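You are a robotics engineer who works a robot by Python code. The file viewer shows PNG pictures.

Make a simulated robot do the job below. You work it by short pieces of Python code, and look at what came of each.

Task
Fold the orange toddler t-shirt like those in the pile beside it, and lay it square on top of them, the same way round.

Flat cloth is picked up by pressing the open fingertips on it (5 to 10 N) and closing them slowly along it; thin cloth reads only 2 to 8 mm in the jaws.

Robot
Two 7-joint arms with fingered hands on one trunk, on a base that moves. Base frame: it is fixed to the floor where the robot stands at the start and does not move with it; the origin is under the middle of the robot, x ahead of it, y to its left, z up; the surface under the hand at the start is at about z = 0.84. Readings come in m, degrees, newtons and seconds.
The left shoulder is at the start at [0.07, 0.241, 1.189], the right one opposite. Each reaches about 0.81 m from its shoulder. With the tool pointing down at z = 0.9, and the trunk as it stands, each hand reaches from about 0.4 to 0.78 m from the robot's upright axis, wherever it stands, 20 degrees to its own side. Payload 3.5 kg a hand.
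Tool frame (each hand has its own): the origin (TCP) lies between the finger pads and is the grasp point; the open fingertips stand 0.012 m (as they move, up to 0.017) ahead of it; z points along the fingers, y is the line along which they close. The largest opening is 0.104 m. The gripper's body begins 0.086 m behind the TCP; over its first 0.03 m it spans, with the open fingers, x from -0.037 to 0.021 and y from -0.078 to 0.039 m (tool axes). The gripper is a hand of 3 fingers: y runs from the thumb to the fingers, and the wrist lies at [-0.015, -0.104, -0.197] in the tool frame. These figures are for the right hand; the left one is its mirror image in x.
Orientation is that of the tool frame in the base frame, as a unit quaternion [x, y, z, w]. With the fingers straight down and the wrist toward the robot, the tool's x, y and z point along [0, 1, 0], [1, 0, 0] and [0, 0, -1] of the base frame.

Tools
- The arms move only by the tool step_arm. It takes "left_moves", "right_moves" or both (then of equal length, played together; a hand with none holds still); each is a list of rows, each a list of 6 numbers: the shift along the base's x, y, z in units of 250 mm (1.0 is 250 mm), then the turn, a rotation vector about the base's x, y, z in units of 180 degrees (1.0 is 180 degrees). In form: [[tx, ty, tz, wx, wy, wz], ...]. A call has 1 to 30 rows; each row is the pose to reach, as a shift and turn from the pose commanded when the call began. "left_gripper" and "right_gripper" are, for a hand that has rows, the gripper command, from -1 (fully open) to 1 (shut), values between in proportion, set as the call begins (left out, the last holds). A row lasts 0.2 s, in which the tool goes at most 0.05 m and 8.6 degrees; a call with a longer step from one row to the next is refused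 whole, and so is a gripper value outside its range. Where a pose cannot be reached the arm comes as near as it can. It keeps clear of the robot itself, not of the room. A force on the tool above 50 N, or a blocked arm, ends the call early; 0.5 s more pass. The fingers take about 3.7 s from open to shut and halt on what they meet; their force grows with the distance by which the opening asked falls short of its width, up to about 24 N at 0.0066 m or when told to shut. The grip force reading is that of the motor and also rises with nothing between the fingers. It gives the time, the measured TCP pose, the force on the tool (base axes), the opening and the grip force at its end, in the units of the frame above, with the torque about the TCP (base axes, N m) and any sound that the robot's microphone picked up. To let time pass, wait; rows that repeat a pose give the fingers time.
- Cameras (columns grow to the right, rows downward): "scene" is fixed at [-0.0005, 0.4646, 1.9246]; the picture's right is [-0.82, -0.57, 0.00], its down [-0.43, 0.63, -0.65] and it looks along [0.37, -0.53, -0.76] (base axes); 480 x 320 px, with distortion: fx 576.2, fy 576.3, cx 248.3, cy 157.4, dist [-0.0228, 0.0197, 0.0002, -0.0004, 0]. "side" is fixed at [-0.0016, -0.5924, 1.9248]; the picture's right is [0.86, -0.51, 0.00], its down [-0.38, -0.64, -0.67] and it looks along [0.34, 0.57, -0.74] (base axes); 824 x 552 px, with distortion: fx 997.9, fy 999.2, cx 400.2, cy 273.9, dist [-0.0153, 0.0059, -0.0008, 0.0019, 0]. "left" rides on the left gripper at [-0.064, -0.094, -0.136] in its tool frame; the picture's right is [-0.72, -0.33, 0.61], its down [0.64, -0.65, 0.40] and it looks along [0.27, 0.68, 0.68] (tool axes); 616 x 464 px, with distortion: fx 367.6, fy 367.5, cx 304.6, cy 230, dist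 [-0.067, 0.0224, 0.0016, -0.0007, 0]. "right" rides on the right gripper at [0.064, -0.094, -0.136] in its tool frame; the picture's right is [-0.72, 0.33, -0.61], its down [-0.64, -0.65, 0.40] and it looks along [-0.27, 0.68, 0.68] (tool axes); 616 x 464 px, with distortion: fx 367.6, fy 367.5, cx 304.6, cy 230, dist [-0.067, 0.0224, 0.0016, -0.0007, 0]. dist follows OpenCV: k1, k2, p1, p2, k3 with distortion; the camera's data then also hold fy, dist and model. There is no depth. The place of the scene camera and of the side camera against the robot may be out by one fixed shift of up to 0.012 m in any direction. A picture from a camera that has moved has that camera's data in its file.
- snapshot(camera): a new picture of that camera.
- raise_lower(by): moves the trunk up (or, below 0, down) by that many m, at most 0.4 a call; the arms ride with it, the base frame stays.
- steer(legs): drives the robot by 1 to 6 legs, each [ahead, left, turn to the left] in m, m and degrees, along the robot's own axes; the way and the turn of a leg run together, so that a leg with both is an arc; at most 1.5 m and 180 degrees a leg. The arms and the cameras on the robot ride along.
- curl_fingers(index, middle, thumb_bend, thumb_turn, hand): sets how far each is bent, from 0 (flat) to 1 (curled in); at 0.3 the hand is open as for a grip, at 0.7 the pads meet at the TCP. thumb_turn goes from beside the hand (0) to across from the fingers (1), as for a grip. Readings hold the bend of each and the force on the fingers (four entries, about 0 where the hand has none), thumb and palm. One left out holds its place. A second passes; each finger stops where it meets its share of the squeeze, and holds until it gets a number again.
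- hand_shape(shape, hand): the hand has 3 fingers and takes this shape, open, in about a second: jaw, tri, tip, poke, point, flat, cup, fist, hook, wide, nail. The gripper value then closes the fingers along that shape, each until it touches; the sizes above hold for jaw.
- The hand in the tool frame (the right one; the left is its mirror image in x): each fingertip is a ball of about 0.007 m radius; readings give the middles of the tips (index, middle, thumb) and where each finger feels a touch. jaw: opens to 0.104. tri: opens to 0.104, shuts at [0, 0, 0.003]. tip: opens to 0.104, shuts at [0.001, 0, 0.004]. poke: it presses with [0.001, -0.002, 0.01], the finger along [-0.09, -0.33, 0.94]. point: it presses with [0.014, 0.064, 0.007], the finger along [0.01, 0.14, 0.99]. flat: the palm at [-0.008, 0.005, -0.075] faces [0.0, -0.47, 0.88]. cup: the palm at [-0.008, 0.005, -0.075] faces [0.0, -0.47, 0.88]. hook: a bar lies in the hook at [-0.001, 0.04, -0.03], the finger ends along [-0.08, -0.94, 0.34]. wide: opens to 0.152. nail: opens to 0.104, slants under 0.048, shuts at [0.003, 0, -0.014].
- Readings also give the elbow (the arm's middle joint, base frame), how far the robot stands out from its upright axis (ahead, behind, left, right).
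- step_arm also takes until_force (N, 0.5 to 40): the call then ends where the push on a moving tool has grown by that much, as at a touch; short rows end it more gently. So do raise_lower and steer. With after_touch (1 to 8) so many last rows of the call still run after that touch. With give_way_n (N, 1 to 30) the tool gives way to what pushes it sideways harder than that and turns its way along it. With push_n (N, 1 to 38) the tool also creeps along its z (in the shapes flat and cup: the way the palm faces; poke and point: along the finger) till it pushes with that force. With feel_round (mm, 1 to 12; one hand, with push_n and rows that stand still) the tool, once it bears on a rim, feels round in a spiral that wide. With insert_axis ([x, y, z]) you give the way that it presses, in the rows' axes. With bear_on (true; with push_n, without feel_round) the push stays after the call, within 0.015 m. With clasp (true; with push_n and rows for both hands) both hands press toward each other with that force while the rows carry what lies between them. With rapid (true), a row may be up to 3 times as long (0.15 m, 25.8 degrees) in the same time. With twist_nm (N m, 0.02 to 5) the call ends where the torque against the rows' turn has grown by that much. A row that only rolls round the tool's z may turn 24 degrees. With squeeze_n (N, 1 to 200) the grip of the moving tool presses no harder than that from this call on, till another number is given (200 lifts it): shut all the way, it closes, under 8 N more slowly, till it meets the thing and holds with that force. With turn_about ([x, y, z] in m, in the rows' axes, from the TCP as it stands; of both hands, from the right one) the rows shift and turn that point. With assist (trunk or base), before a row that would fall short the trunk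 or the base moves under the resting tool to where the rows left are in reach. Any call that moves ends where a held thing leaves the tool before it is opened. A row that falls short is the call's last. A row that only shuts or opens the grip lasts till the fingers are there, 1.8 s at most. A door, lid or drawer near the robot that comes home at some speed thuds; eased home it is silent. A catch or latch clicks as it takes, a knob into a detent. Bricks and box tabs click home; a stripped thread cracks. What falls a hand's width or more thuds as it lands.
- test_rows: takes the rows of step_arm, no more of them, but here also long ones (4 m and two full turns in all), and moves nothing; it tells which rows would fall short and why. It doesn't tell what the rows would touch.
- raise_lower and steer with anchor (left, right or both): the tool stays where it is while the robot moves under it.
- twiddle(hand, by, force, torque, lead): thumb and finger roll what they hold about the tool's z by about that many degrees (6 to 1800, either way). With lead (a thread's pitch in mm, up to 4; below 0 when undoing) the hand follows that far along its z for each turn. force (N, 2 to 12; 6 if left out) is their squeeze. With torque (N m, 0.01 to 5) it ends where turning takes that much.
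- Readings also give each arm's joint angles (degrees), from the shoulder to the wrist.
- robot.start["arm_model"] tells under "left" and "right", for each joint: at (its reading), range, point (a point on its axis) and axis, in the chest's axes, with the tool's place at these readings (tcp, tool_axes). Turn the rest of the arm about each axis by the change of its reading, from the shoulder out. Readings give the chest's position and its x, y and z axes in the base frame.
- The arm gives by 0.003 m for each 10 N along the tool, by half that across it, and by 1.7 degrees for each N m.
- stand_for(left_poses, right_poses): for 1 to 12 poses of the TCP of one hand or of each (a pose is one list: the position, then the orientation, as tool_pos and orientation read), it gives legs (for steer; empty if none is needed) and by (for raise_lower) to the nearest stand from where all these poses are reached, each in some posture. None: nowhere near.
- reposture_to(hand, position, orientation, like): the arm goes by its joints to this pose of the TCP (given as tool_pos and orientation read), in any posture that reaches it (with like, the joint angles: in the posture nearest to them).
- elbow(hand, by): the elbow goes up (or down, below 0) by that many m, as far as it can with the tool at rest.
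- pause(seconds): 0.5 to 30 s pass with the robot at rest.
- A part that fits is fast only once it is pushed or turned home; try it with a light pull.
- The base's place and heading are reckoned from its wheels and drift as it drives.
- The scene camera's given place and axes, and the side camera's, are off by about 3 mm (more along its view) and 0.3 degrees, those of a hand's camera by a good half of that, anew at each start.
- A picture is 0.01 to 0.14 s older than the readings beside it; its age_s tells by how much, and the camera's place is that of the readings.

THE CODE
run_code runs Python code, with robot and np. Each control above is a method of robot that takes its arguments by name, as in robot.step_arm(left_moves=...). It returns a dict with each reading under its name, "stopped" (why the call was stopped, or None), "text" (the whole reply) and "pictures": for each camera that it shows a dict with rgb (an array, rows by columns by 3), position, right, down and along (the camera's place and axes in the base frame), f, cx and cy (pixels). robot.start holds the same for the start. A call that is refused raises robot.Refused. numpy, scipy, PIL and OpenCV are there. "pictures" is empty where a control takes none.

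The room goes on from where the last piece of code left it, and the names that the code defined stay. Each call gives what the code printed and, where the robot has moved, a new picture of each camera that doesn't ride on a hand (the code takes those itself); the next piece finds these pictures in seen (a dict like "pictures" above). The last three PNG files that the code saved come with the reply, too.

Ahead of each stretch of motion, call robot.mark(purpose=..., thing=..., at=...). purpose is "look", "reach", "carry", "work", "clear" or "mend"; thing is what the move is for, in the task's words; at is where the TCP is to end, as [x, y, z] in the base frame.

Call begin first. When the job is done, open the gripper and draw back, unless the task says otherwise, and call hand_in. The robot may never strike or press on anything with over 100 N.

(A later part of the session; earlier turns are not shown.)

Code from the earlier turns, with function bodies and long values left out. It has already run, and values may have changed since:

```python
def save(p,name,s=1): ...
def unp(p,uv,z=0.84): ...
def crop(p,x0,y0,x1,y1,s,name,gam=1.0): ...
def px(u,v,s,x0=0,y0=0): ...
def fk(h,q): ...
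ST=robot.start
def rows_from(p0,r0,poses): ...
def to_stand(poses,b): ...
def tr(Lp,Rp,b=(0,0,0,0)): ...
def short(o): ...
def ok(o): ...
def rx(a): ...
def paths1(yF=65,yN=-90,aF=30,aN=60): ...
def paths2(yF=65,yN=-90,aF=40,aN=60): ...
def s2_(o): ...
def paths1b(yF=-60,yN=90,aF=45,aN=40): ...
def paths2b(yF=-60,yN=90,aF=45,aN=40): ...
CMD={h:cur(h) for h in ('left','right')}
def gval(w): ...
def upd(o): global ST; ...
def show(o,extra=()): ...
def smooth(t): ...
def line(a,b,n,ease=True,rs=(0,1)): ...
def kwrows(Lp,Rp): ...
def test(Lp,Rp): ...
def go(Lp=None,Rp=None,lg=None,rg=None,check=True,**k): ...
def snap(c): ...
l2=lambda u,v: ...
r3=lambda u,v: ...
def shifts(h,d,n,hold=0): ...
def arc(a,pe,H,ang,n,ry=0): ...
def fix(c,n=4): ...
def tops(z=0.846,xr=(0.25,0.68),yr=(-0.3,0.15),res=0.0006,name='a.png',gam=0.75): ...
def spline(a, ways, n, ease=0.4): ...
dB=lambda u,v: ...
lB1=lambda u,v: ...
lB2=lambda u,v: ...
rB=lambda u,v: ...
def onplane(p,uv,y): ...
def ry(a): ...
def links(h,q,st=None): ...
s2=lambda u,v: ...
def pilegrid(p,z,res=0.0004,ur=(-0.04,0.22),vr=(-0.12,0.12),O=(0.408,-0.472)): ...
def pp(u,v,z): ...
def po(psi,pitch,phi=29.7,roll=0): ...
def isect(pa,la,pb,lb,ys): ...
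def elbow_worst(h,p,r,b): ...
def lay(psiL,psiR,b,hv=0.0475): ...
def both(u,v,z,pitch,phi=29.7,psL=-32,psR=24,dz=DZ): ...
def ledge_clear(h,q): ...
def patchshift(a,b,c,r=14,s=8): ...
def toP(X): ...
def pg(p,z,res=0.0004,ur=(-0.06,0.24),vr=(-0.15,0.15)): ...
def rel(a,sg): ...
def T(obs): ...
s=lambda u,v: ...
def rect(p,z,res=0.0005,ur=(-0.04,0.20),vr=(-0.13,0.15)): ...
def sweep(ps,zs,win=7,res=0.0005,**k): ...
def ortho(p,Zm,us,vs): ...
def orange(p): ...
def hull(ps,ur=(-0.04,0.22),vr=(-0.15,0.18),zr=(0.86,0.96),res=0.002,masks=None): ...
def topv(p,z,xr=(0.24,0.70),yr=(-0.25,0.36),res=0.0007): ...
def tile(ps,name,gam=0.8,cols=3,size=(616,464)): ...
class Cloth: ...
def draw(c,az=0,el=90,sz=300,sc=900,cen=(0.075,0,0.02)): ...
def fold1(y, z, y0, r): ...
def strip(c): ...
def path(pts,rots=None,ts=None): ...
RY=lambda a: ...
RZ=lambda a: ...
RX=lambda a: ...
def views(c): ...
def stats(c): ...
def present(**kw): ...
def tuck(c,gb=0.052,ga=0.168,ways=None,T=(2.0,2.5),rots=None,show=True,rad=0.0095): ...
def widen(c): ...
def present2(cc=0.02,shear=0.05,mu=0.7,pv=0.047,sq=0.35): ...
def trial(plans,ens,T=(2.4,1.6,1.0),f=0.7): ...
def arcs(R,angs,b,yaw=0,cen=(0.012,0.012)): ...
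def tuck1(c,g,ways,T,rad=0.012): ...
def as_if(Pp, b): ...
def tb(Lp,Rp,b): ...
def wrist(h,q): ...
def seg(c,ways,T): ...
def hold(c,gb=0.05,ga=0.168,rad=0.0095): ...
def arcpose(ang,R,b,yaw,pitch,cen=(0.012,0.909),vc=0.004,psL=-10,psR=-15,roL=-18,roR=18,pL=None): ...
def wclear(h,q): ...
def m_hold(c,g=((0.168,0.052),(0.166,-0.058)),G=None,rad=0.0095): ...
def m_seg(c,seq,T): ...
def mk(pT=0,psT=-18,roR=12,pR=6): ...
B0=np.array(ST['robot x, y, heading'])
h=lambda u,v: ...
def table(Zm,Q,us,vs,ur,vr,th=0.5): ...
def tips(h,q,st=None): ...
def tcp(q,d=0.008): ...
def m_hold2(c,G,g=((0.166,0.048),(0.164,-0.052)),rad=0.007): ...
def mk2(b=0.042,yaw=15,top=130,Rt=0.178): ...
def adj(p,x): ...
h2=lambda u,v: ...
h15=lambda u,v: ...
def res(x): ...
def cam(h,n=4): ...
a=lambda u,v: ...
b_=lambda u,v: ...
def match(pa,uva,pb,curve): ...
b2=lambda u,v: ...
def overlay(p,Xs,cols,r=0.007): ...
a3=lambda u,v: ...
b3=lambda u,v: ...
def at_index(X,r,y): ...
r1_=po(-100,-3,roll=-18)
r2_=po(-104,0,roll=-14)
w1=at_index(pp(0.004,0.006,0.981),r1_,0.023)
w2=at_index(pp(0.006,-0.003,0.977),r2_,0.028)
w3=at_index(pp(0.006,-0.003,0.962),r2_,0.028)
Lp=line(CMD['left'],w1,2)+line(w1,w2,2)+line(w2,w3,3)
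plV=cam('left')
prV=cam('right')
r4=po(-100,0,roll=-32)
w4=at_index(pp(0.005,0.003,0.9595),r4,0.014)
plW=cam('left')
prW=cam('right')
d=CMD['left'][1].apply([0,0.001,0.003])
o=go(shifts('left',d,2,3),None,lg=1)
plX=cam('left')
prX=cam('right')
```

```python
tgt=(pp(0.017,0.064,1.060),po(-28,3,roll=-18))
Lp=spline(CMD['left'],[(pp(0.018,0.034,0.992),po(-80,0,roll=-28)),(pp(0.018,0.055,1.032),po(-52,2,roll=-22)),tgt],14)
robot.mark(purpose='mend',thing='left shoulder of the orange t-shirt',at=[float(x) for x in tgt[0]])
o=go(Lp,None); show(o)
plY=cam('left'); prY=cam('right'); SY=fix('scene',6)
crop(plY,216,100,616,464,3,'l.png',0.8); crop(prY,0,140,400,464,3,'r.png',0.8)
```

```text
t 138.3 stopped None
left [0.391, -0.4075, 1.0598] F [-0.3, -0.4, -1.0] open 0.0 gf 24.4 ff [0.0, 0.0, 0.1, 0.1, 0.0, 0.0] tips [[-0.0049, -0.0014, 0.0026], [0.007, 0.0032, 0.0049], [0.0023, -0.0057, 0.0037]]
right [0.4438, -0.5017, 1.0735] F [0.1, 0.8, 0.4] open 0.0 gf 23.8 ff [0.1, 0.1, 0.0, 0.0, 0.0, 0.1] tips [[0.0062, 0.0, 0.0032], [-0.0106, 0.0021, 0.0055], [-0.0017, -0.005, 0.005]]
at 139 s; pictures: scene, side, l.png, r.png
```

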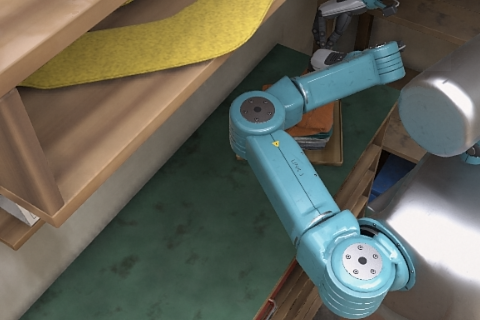

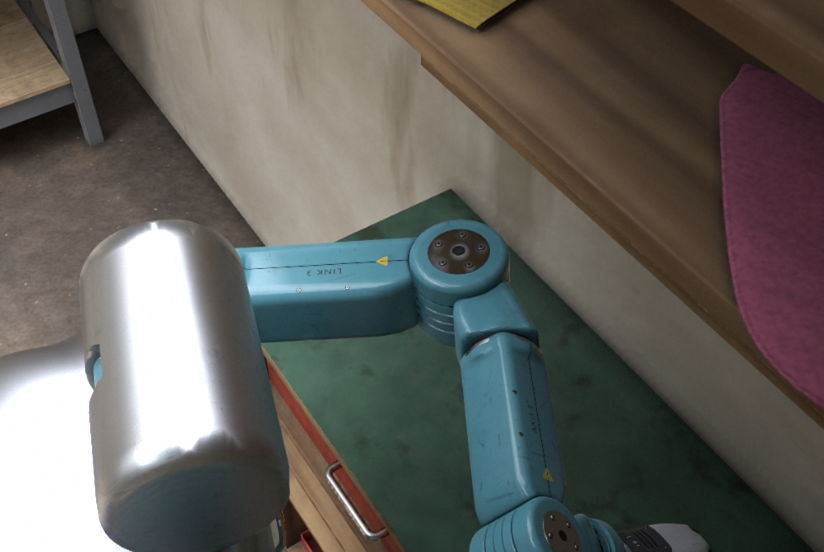

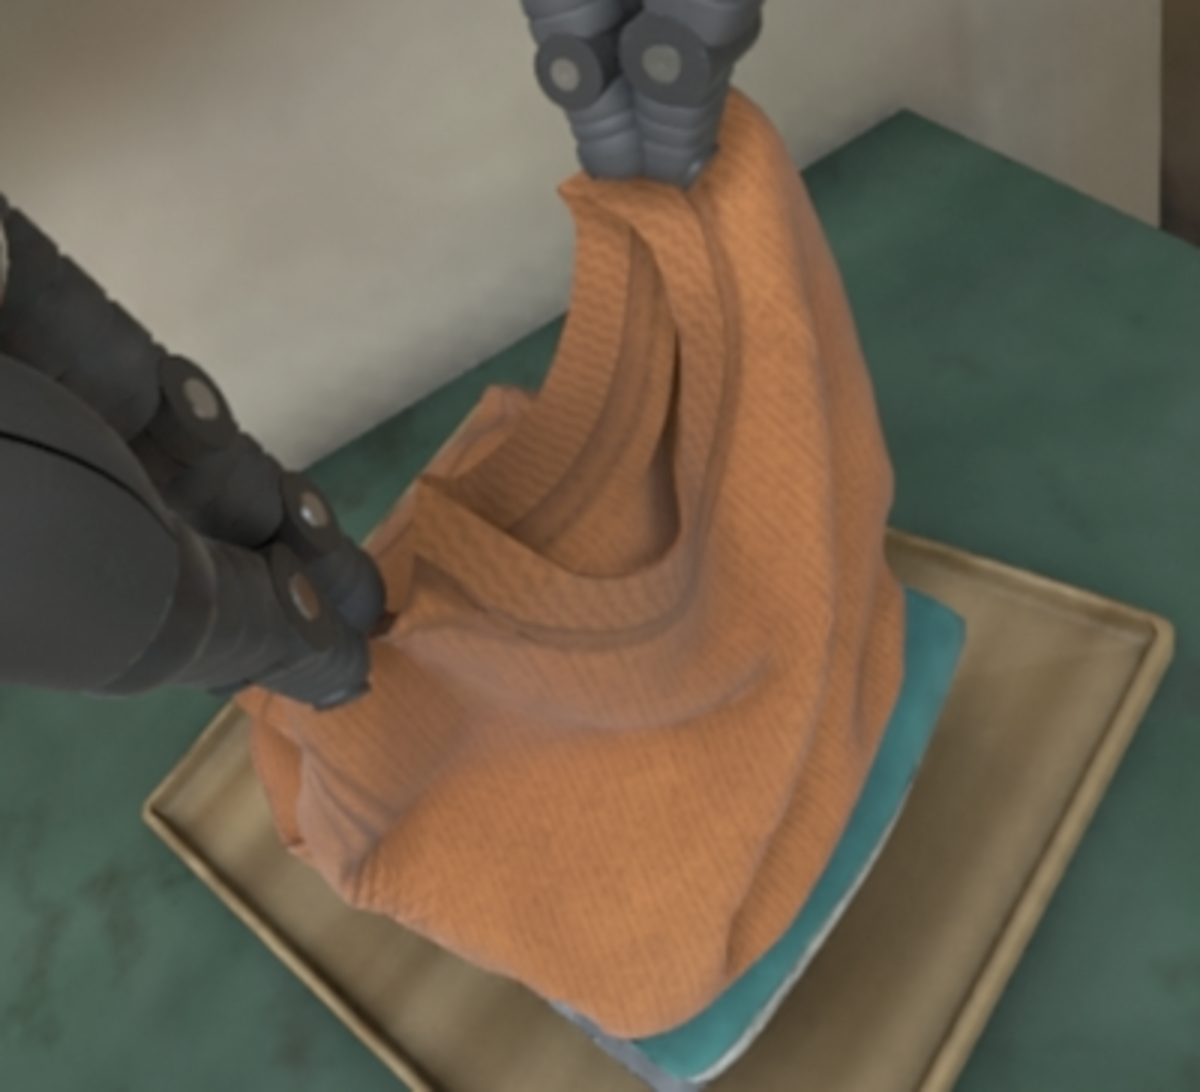

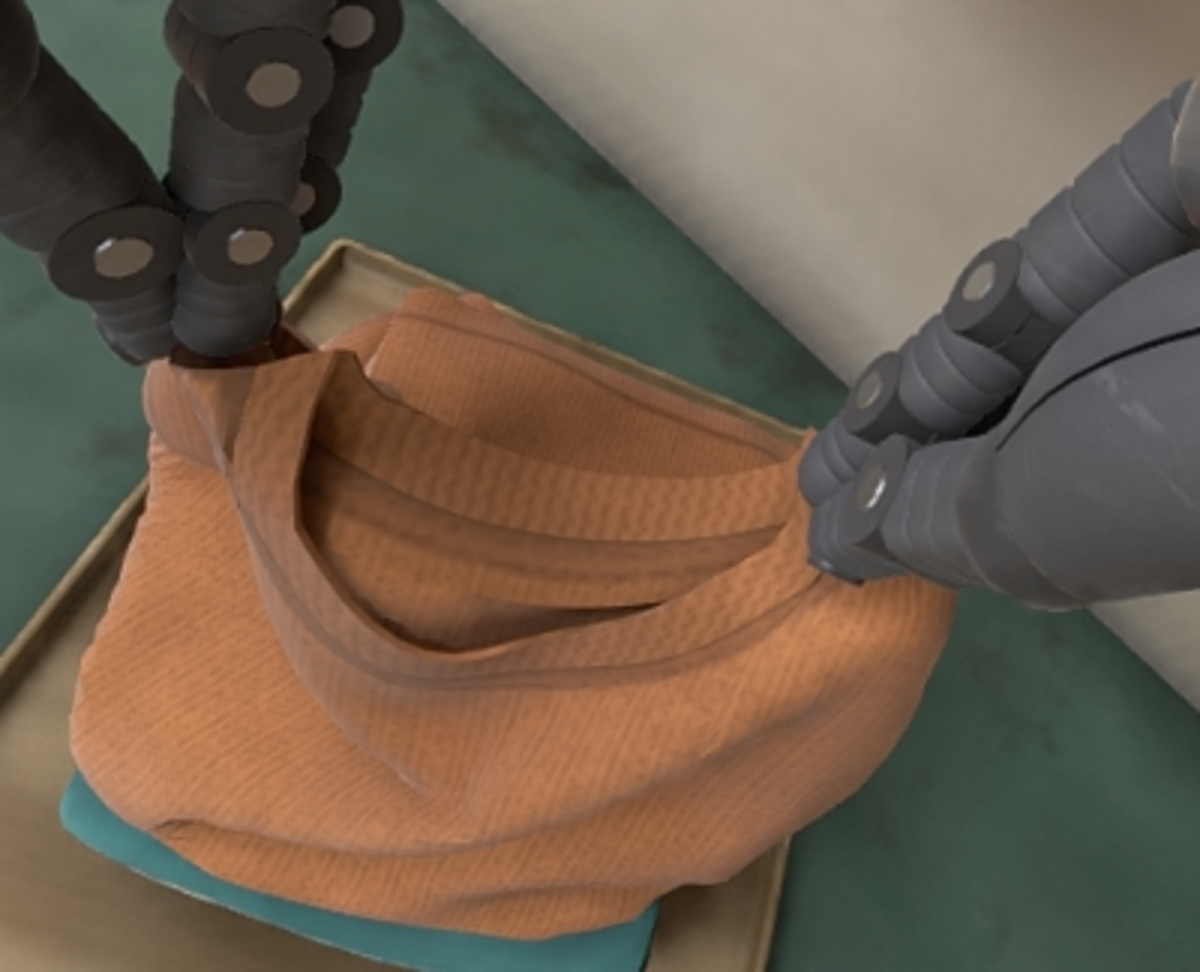

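```python
plY=cam('left',6); prY=cam('right',6)
print({h:(toP(CMD[h][0])) for h in CMD}); show(ST)
print(toP(plY['position']),toP(prY['position']))
zs=np.arange(0.88,1.075,0.0015)
Zm,Q,us,vs=sweep([plY,prY],zs,win=6,ur=(-0.04,0.19),vr=(-0.10,0.11))
table(Zm,Q,us,vs,np.arange(0.18,-0.035,-0.01),np.arange(0.10,-0.091,-0.01),0.6)
a4=lambda u,v: px(u,v,3,216,100); b4=lambda u,v: px(u,v,3,0,140)
print('collar L',T([(plY,a4(420,477)),(prY,b4(335,352))]),'collar R',T([(plY,a4(560,188)),(prY,b4(812,430))]))
crop(plY,216,100,616,464,3,'l.png',0.8); crop(prY,0,140,400,464,3,'r.png',0.8)
```

```text
{'left': array([0.017, 0.064, 1.06 ]), 'right': array([ 0.016 , -0.0438,  1.0736])}
t 138.3 stopped None
left [0.391, -0.4075, 1.0598] F [-0.3, -0.4, -1.0] open 0.0 gf 24.4 ff [0.0, 0.0, 0.1, 0.1, 0.0, 0.0] tips [[-0.0049, -0.0014, 0.0026], [0.007, 0.0032, 0.0049], [0.0023, -0.0057, 0.0037]]
right [0.4438, -0.5017, 1.0735] F [0.1, 0.8, 0.4] open 0.0 gf 23.8 ff [0.1, 0.1, 0.0, 0.0, 0.0, 0.1] tips [[0.0062, 0.0, 0.0032], [-0.0106, 0.0021, 0.0055], [-0.0017, -0.005, 0.005]]
[-0.1053  0.0951  1.1863] [-0.0933  0.0048  1.2067]
       0.100  0.090  0.080  0.070  0.060  0.050  0.040  0.030  0.020  0.010 -0.000 -0.010 -0.020 -0.030 -0.040 -0.050 -0.060 -0.070 -0.080 -0.090
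0.180      .      .      .      .      .      .      .      .      .      .  1.003      .      .      .      .      .      .      .      .      .
0.170      .      .      .      .      .      .      .      .      .      .      .      .  0.925      .      .  0.959      .      .      .  1.004
0.160      .      .      .      .      .      .      .  1.036      .      .      .      .  0.901      .      .      .      .      .      .  1.040
0.150  0.980      .  1.066  1.049      .  0.923  1.045      .  1.040      .      .  0.907  0.910      .  0.917  0.907      .      .      .      .
0.140  0.983  0.889      .      .      .  0.967      .      .  1.015      .      .  0.914  0.926      .  0.925  0.917      .      .      .      .
0.130      .      .      .  0.916      .      .      .      .      .      .      .      .      .      .      .      .      .  1.019      .      .
0.120  0.991      .      .      .      .      .      .      .      .      .      .  0.883      .      .      .      .      .  1.022  0.970      .
0.110      .  0.992      .      .      .      .      .      .      .      .      .      .      .      .      .      .      .      .      .      .
0.100      .      .      .      .      .      .      .      .      .      .      .      .      .      .      .      .      .      .      .      .
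0.090      .      .      .      .  0.985      .      .  0.892      .      .      .      .      .      .      .      .      .      .      .      .
0.080  1.051  0.961  0.956      .      .      .      .      .      .      .      .      .      .      .      .      .      .      .      .  1.057
0.070  1.042      .      .      .  1.067      .      .      .      .      .      .  1.001      .      .      .      .      .  1.051      .      .
0.060  1.042  1.040      .      .      .      .      .      .      .      .      .      .      .      .      .  0.919  0.922  1.052      .      .
0.050      .  1.042      .      .      .      .      .      .      .      .      .      .      .      .      .  0.925      .  0.998      .      .
0.040      .  0.932  0.932      .  1.055      .      .      .      .      .      .      .      .      .      .      .      .      .      .      .
0.030      .  0.932  0.931  0.944      .      .      .      .      .      .      .  1.037      .      .      .      .      .      .      .      .
0.020  0.911      .  0.929  0.941  0.943      .      .      .      .      .  1.046  1.028  1.040  1.048      .      .      .      .  1.063  1.069
0.010  0.913  1.004      .  0.938  0.940  0.943      .      .      .  1.037  1.039  1.031  1.034  1.045  1.049      .  1.045  0.922  0.980  1.073
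-0.000  0.914  0.916  0.944      .  1.057  0.940  0.943  0.946  1.042  1.022  1.022  1.028  1.018  1.031  1.040  0.917  0.946  0.928  0.977      .
-0.010  0.916  0.917  0.919  0.911  0.908  0.923  0.922  0.914  0.916  1.024  0.887  0.890  0.923  0.922  0.919      .  0.952      .      .      .
-0.020      .  0.919  0.920  0.922      .      .      .  0.938  0.964  0.962  0.914  0.886  0.985  0.976  1.055      .  1.031  0.995      .      .
-0.030      .  0.922  0.922  0.923  1.058  0.952      .      .  0.998      .  0.925  0.892  1.043  1.048      .      .      .      .      .      .
collar L (array([0.0066, 0.0393, 1.0677]), array([0.0002, 0.0002])) collar R (array([ 0.0323, -0.0328,  1.0619]), array([0., 0.]))
at 139 s; pictures: l.png, r.png
```

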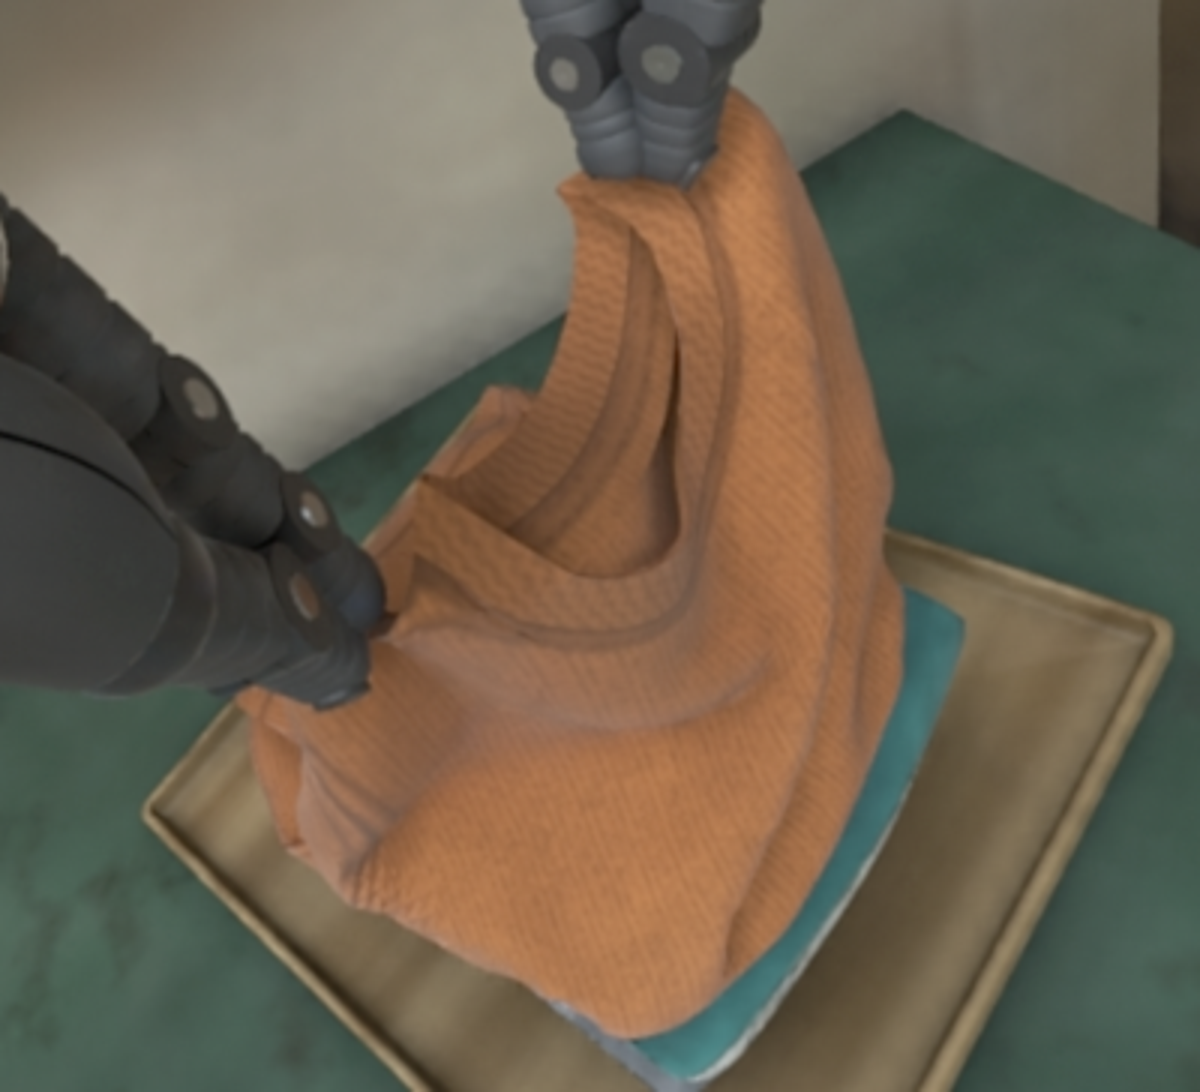

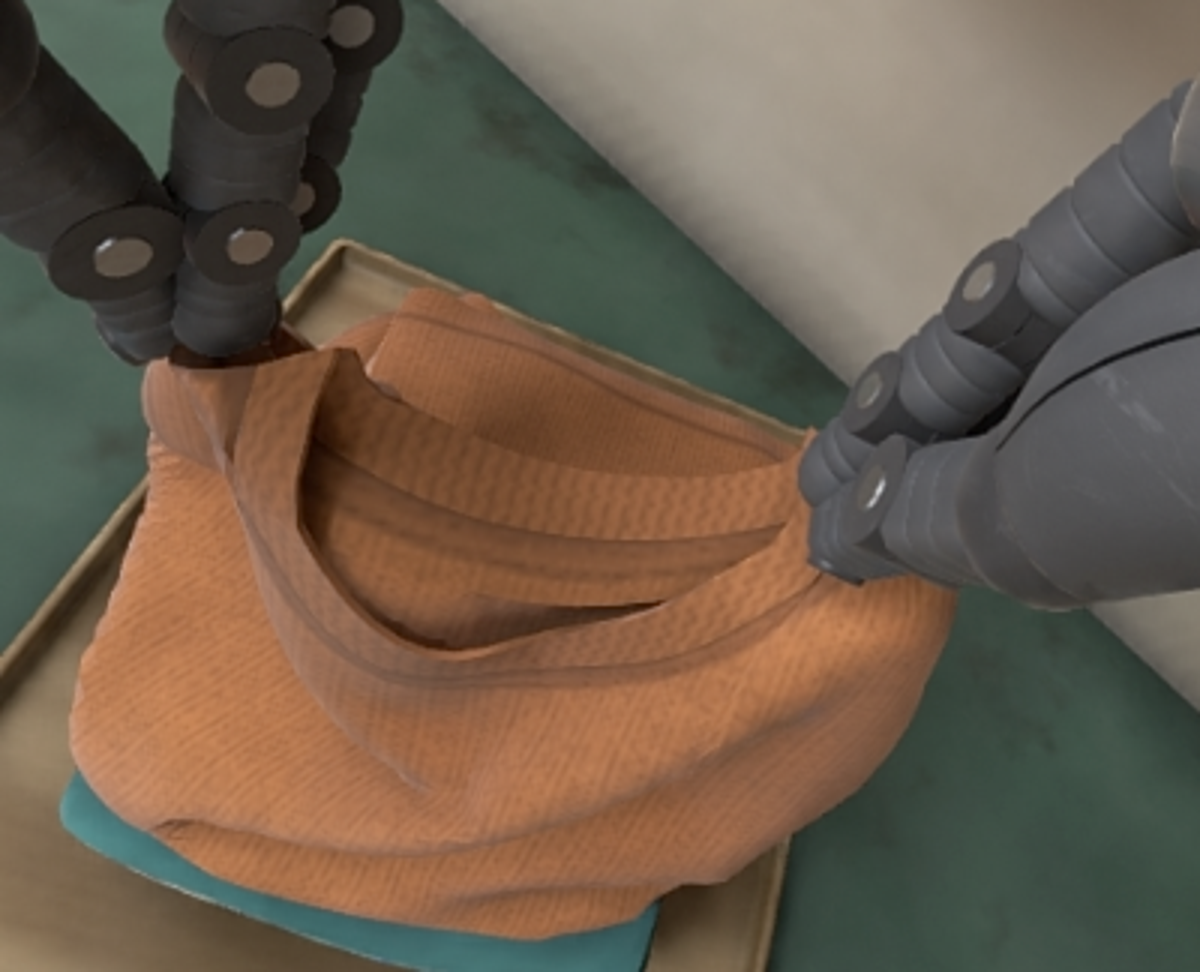

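```python
def hp(ang,RL,RR,vL,vR,oL,oR,cen=(0.012,0.909)):
    c_,s_=np.cos(np.radians(ang)),np.sin(np.radians(ang))
    return tcp((pp(cen[0]+RL*c_,vL,cen[1]+RL*s_),oL),0.005),tcp((pp(cen[0]+RR*c_,vR,cen[1]+RR*s_),oR),0.008)
ws=[hp(108,0.157,0.167,0.066,-0.043,po(-29,0,roll=-18),po(-8,8,roll=11)),hp(126,0.166,0.177,0.067,-0.044,po(-30,-2,roll=-18),po(-7,6,roll=10))]
LO=spline(CMD['left'],[w[0] for w in ws],10); RO=spline(CMD['right'],[w[1] for w in ws],10)
print(toP(LO[-1][0]),toP(RO[-1][0]),np.round([elbow_worst('right',q[0],q[1],(*B0,0))[0][1] for q in RO],3))
robot.mark(purpose='mend',thing='top half of the orange t-shirt: draw the sleeves back to the fold',at=[float(x) for x in RO[-1][0]])
o=go(LO,RO); show(o); print(ST['right_elbow'],ST['left_elbow'])
plZ=cam('left'); prZ=cam('right'); SZ=fix('scene',6)
crop(plZ,216,100,616,464,3,'l.png',0.8); crop(prZ,0,140,400,464,3,'r.png',0.8); crop(SZ,220,30,400,180,6,'s.png',0.8)
```

```text
[-0.0854  0.0685  1.048 ] [-0.0929 -0.0454  1.06  ] [-0.689 -0.691 -0.694 -0.697 -0.7   -0.703 -0.705 -0.707 -0.708 -0.708]
t 141.0 stopped None
left [0.3003, -0.454, 1.0477] F [-1.2, 0.2, 0.0] open 0.0 gf 24.4 ff [0.1, 0.1, 0.0, 0.0, 0.0, 0.0] tips [[-0.0049, -0.0014, 0.0026], [0.007, 0.0032, 0.0049], [0.0023, -0.0057, 0.0037]]
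right [0.3496, -0.5566, 1.0599] F [0.5, 0.3, 0.5] open 0.0 gf 23.9 ff [0.0, 0.0, 0.1, 0.0, 0.1, 0.0] tips [[0.0062, 0.0, 0.0032], [-0.0106, 0.0021, 0.0055], [-0.0017, -0.005, 0.005]]
[-0.015, -0.7, 1.269] [0.317, -0.146, 1.23]
at 141 s; pictures: scene, side, l.png, r.png, s.png
```

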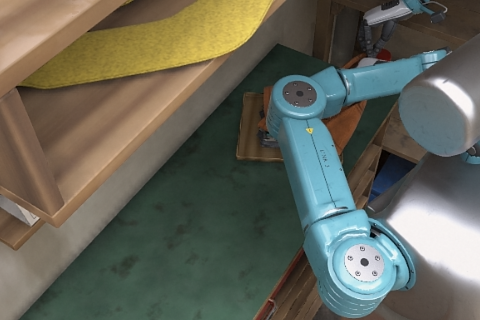

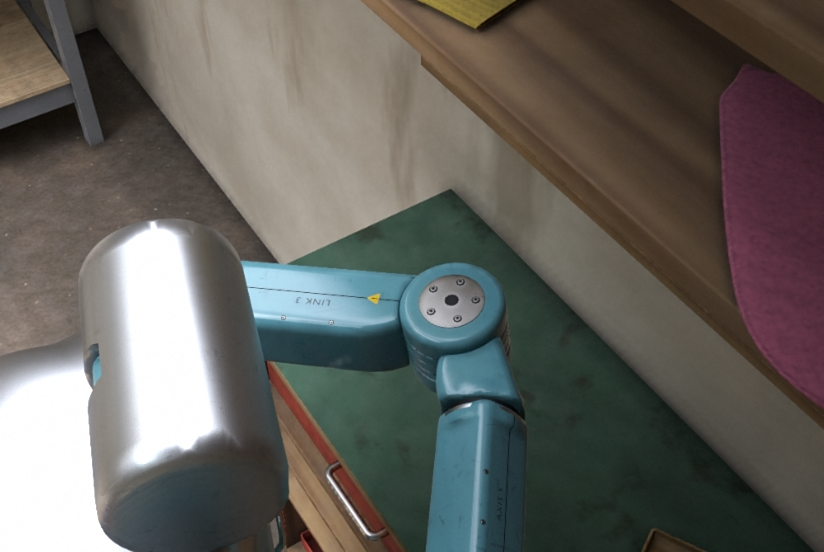

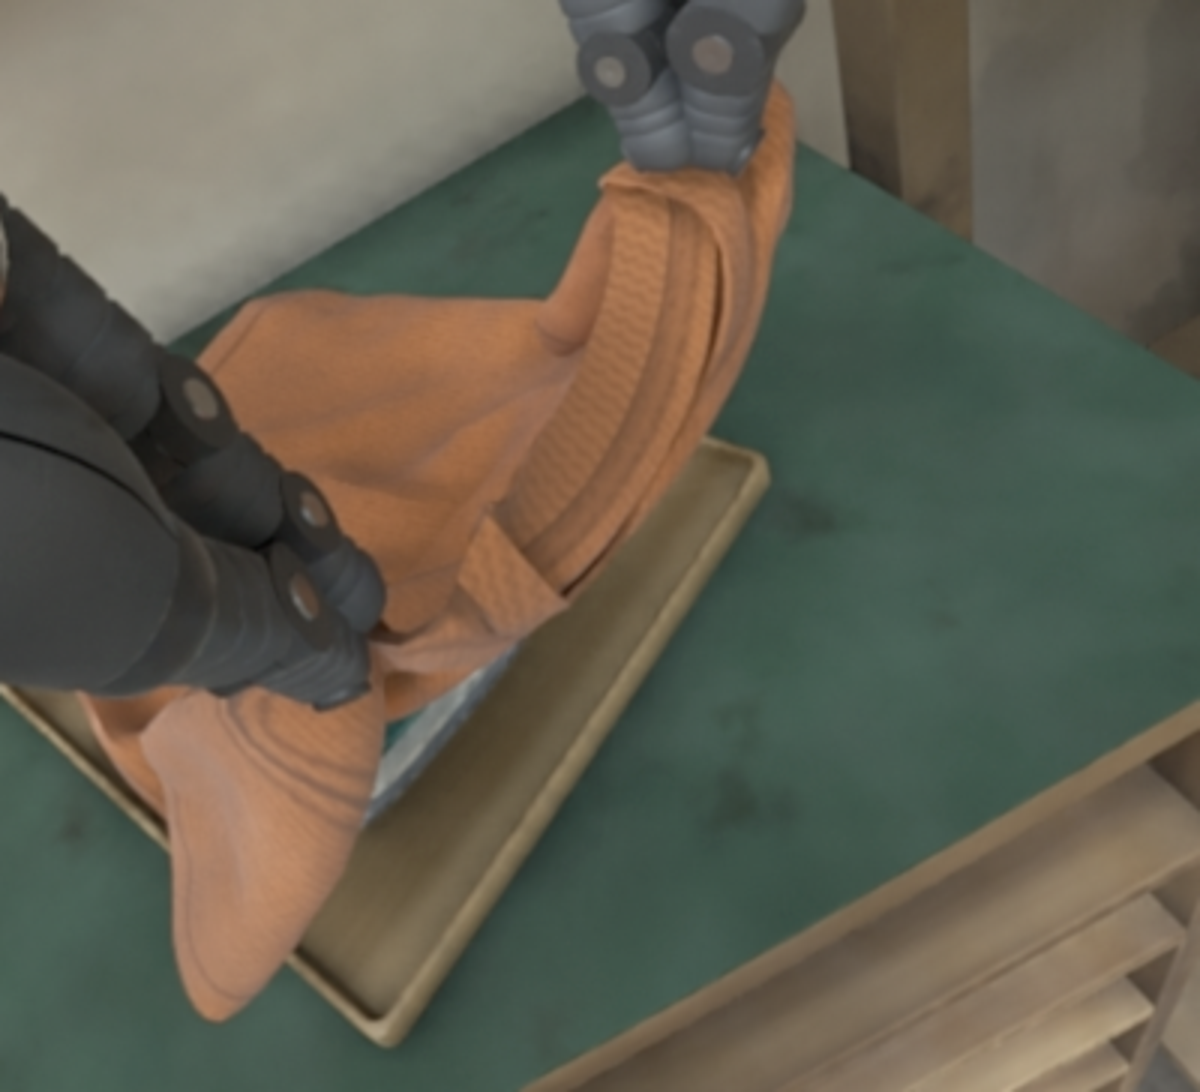

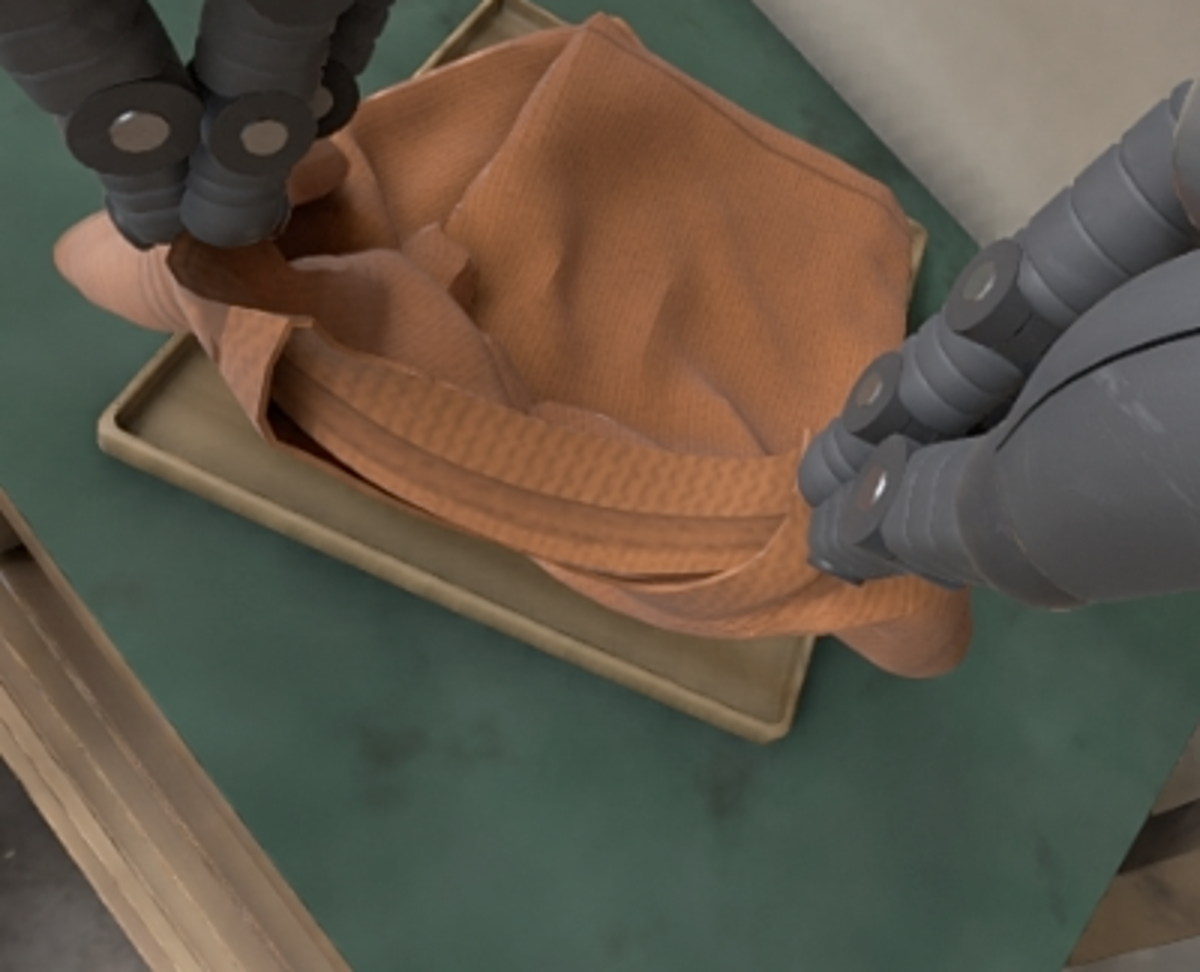

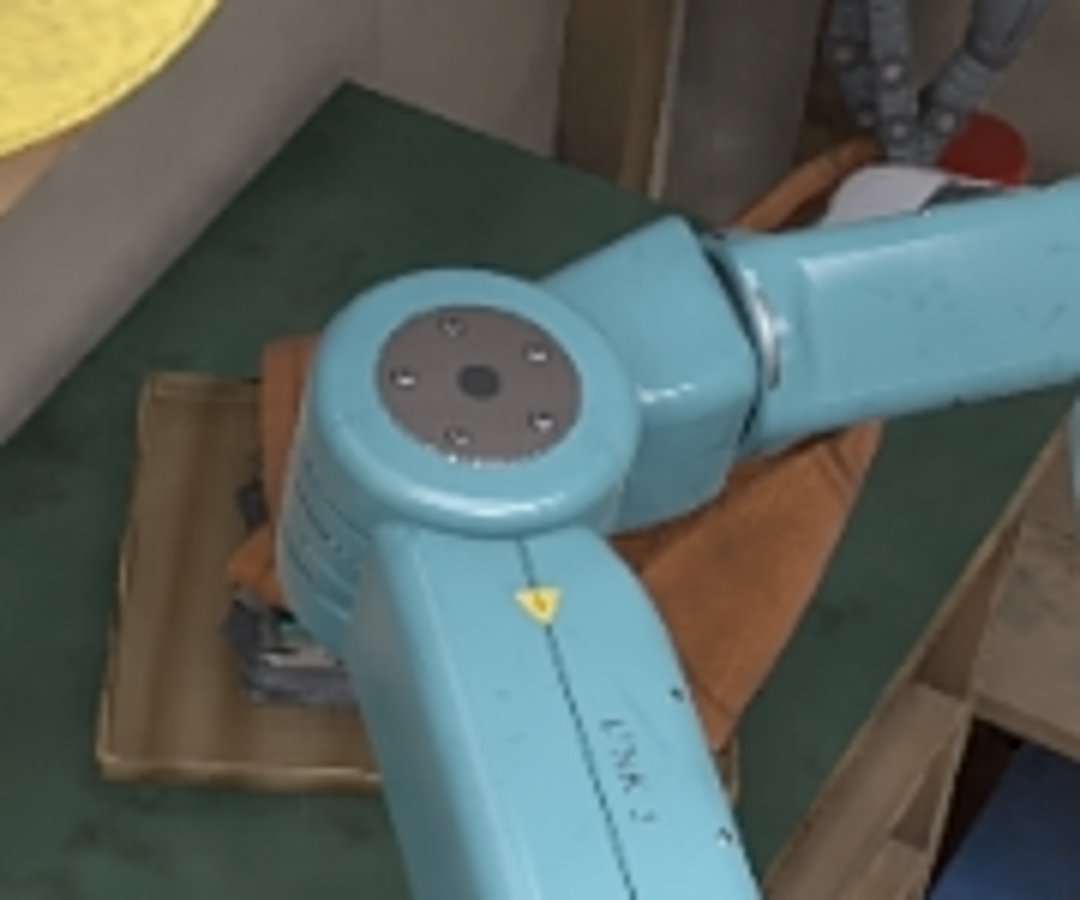

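```python
s6=lambda u,v: px(u,v,6,220,30)
print(toP(plZ['position']),toP(prZ['position']))
print('L tip',T([(plZ,a4(215,1020)),(prZ,b4(53,255))]),T([(plZ,a4(215,1020)),(prZ,b4(53,255)),(SZ,s6(718,745))]))
print('hem R',T([(plZ,a4(250,300)),(prZ,b4(888,188))]),T([(prZ,b4(888,188)),(SZ,s6(265,345))]))
print('hem L',T([(prZ,b4(600,14)),(SZ,s6(228,575))]))
print('R loop',T([(plZ,a4(550,335)),(prZ,b4(935,672))]))
for z in (0.90,0.92,0.95,0.98,1.0): print(z,toP(unp(prZ,[b4(950,660)],z)[0]),toP(unp(plZ,[a4(545,335)],z)[0]),toP(unp(plZ,[a4(140,738)],z)[0]),toP(unp(prZ,[b4(440,228)],z)[0]),toP(unp(prZ,[b4(535,408)],z)[0]))
def pg2(p,z): return pg(p,z,0.0005,(-0.14,0.2),(-0.15,0.15))
save(np.hstack([pg2(plZ,0.915),pg2(prZ,0.915),pg2(SZ,0.915)]),'s.png')
plZ=cam('left',8); prZ=cam('right',8)
crop(plZ,220,160,460,464,4,'l.png',0.7); crop(prZ,0,130,340,400,4,'r.png',0.7)
```

```text
[-0.1957  0.1033  1.1829] [-0.1936  0.0075  1.198 ]
L tip (array([-0.0301,  0.1399,  0.9013]), array([0.0003, 0.0003])) (array([-0.0331,  0.137 ,  0.9091]), array([0.0023, 0.0014, 0.0029]))
hem R (array([ 0.1574, -0.071 ,  0.9081]), array([0.0003, 0.0003])) (array([ 0.1563, -0.0718,  0.9106]), array([0.0019, 0.0019]))
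hem L (array([0.1623, 0.0627, 0.9097]), array([0.0017, 0.0017]))
R loop (array([-0.0184, -0.105 ,  0.9229]), array([0.0317, 0.0317]))
0.9 [-0.0238 -0.1414  0.9   ] [ 0.0257 -0.1007  0.9   ] [0.0542 0.0974 0.9   ] [0.0378 0.0643 0.9   ] [-0.0063  0.0105  0.9   ]
0.92 [-0.0352 -0.1314  0.92  ] [ 0.01   -0.0863  0.92  ] [0.0365 0.0978 0.92  ] [0.0223 0.0605 0.92  ] [-0.0188  0.0103  0.92  ]
0.95 [-0.0523 -0.1164  0.95  ] [-0.0135 -0.0647  0.95  ] [0.01   0.0984 0.95  ] [-0.001   0.0548  0.95  ] [-0.0377  0.01    0.95  ]
0.98 [-0.0694 -0.1014  0.98  ] [-0.0369 -0.043   0.98  ] [-0.0165  0.099   0.98  ] [-0.0243  0.049   0.98  ] [-0.0566  0.0097  0.98  ]
1.0 [-0.0808 -0.0914  1.    ] [-0.0526 -0.0286  1.    ] [-0.0342  0.0994  1.    ] [-0.0398  0.0452  1.    ] [-0.0691  0.0095  1.    ]
at 145 s; pictures: s.png, l.png, r.png
```

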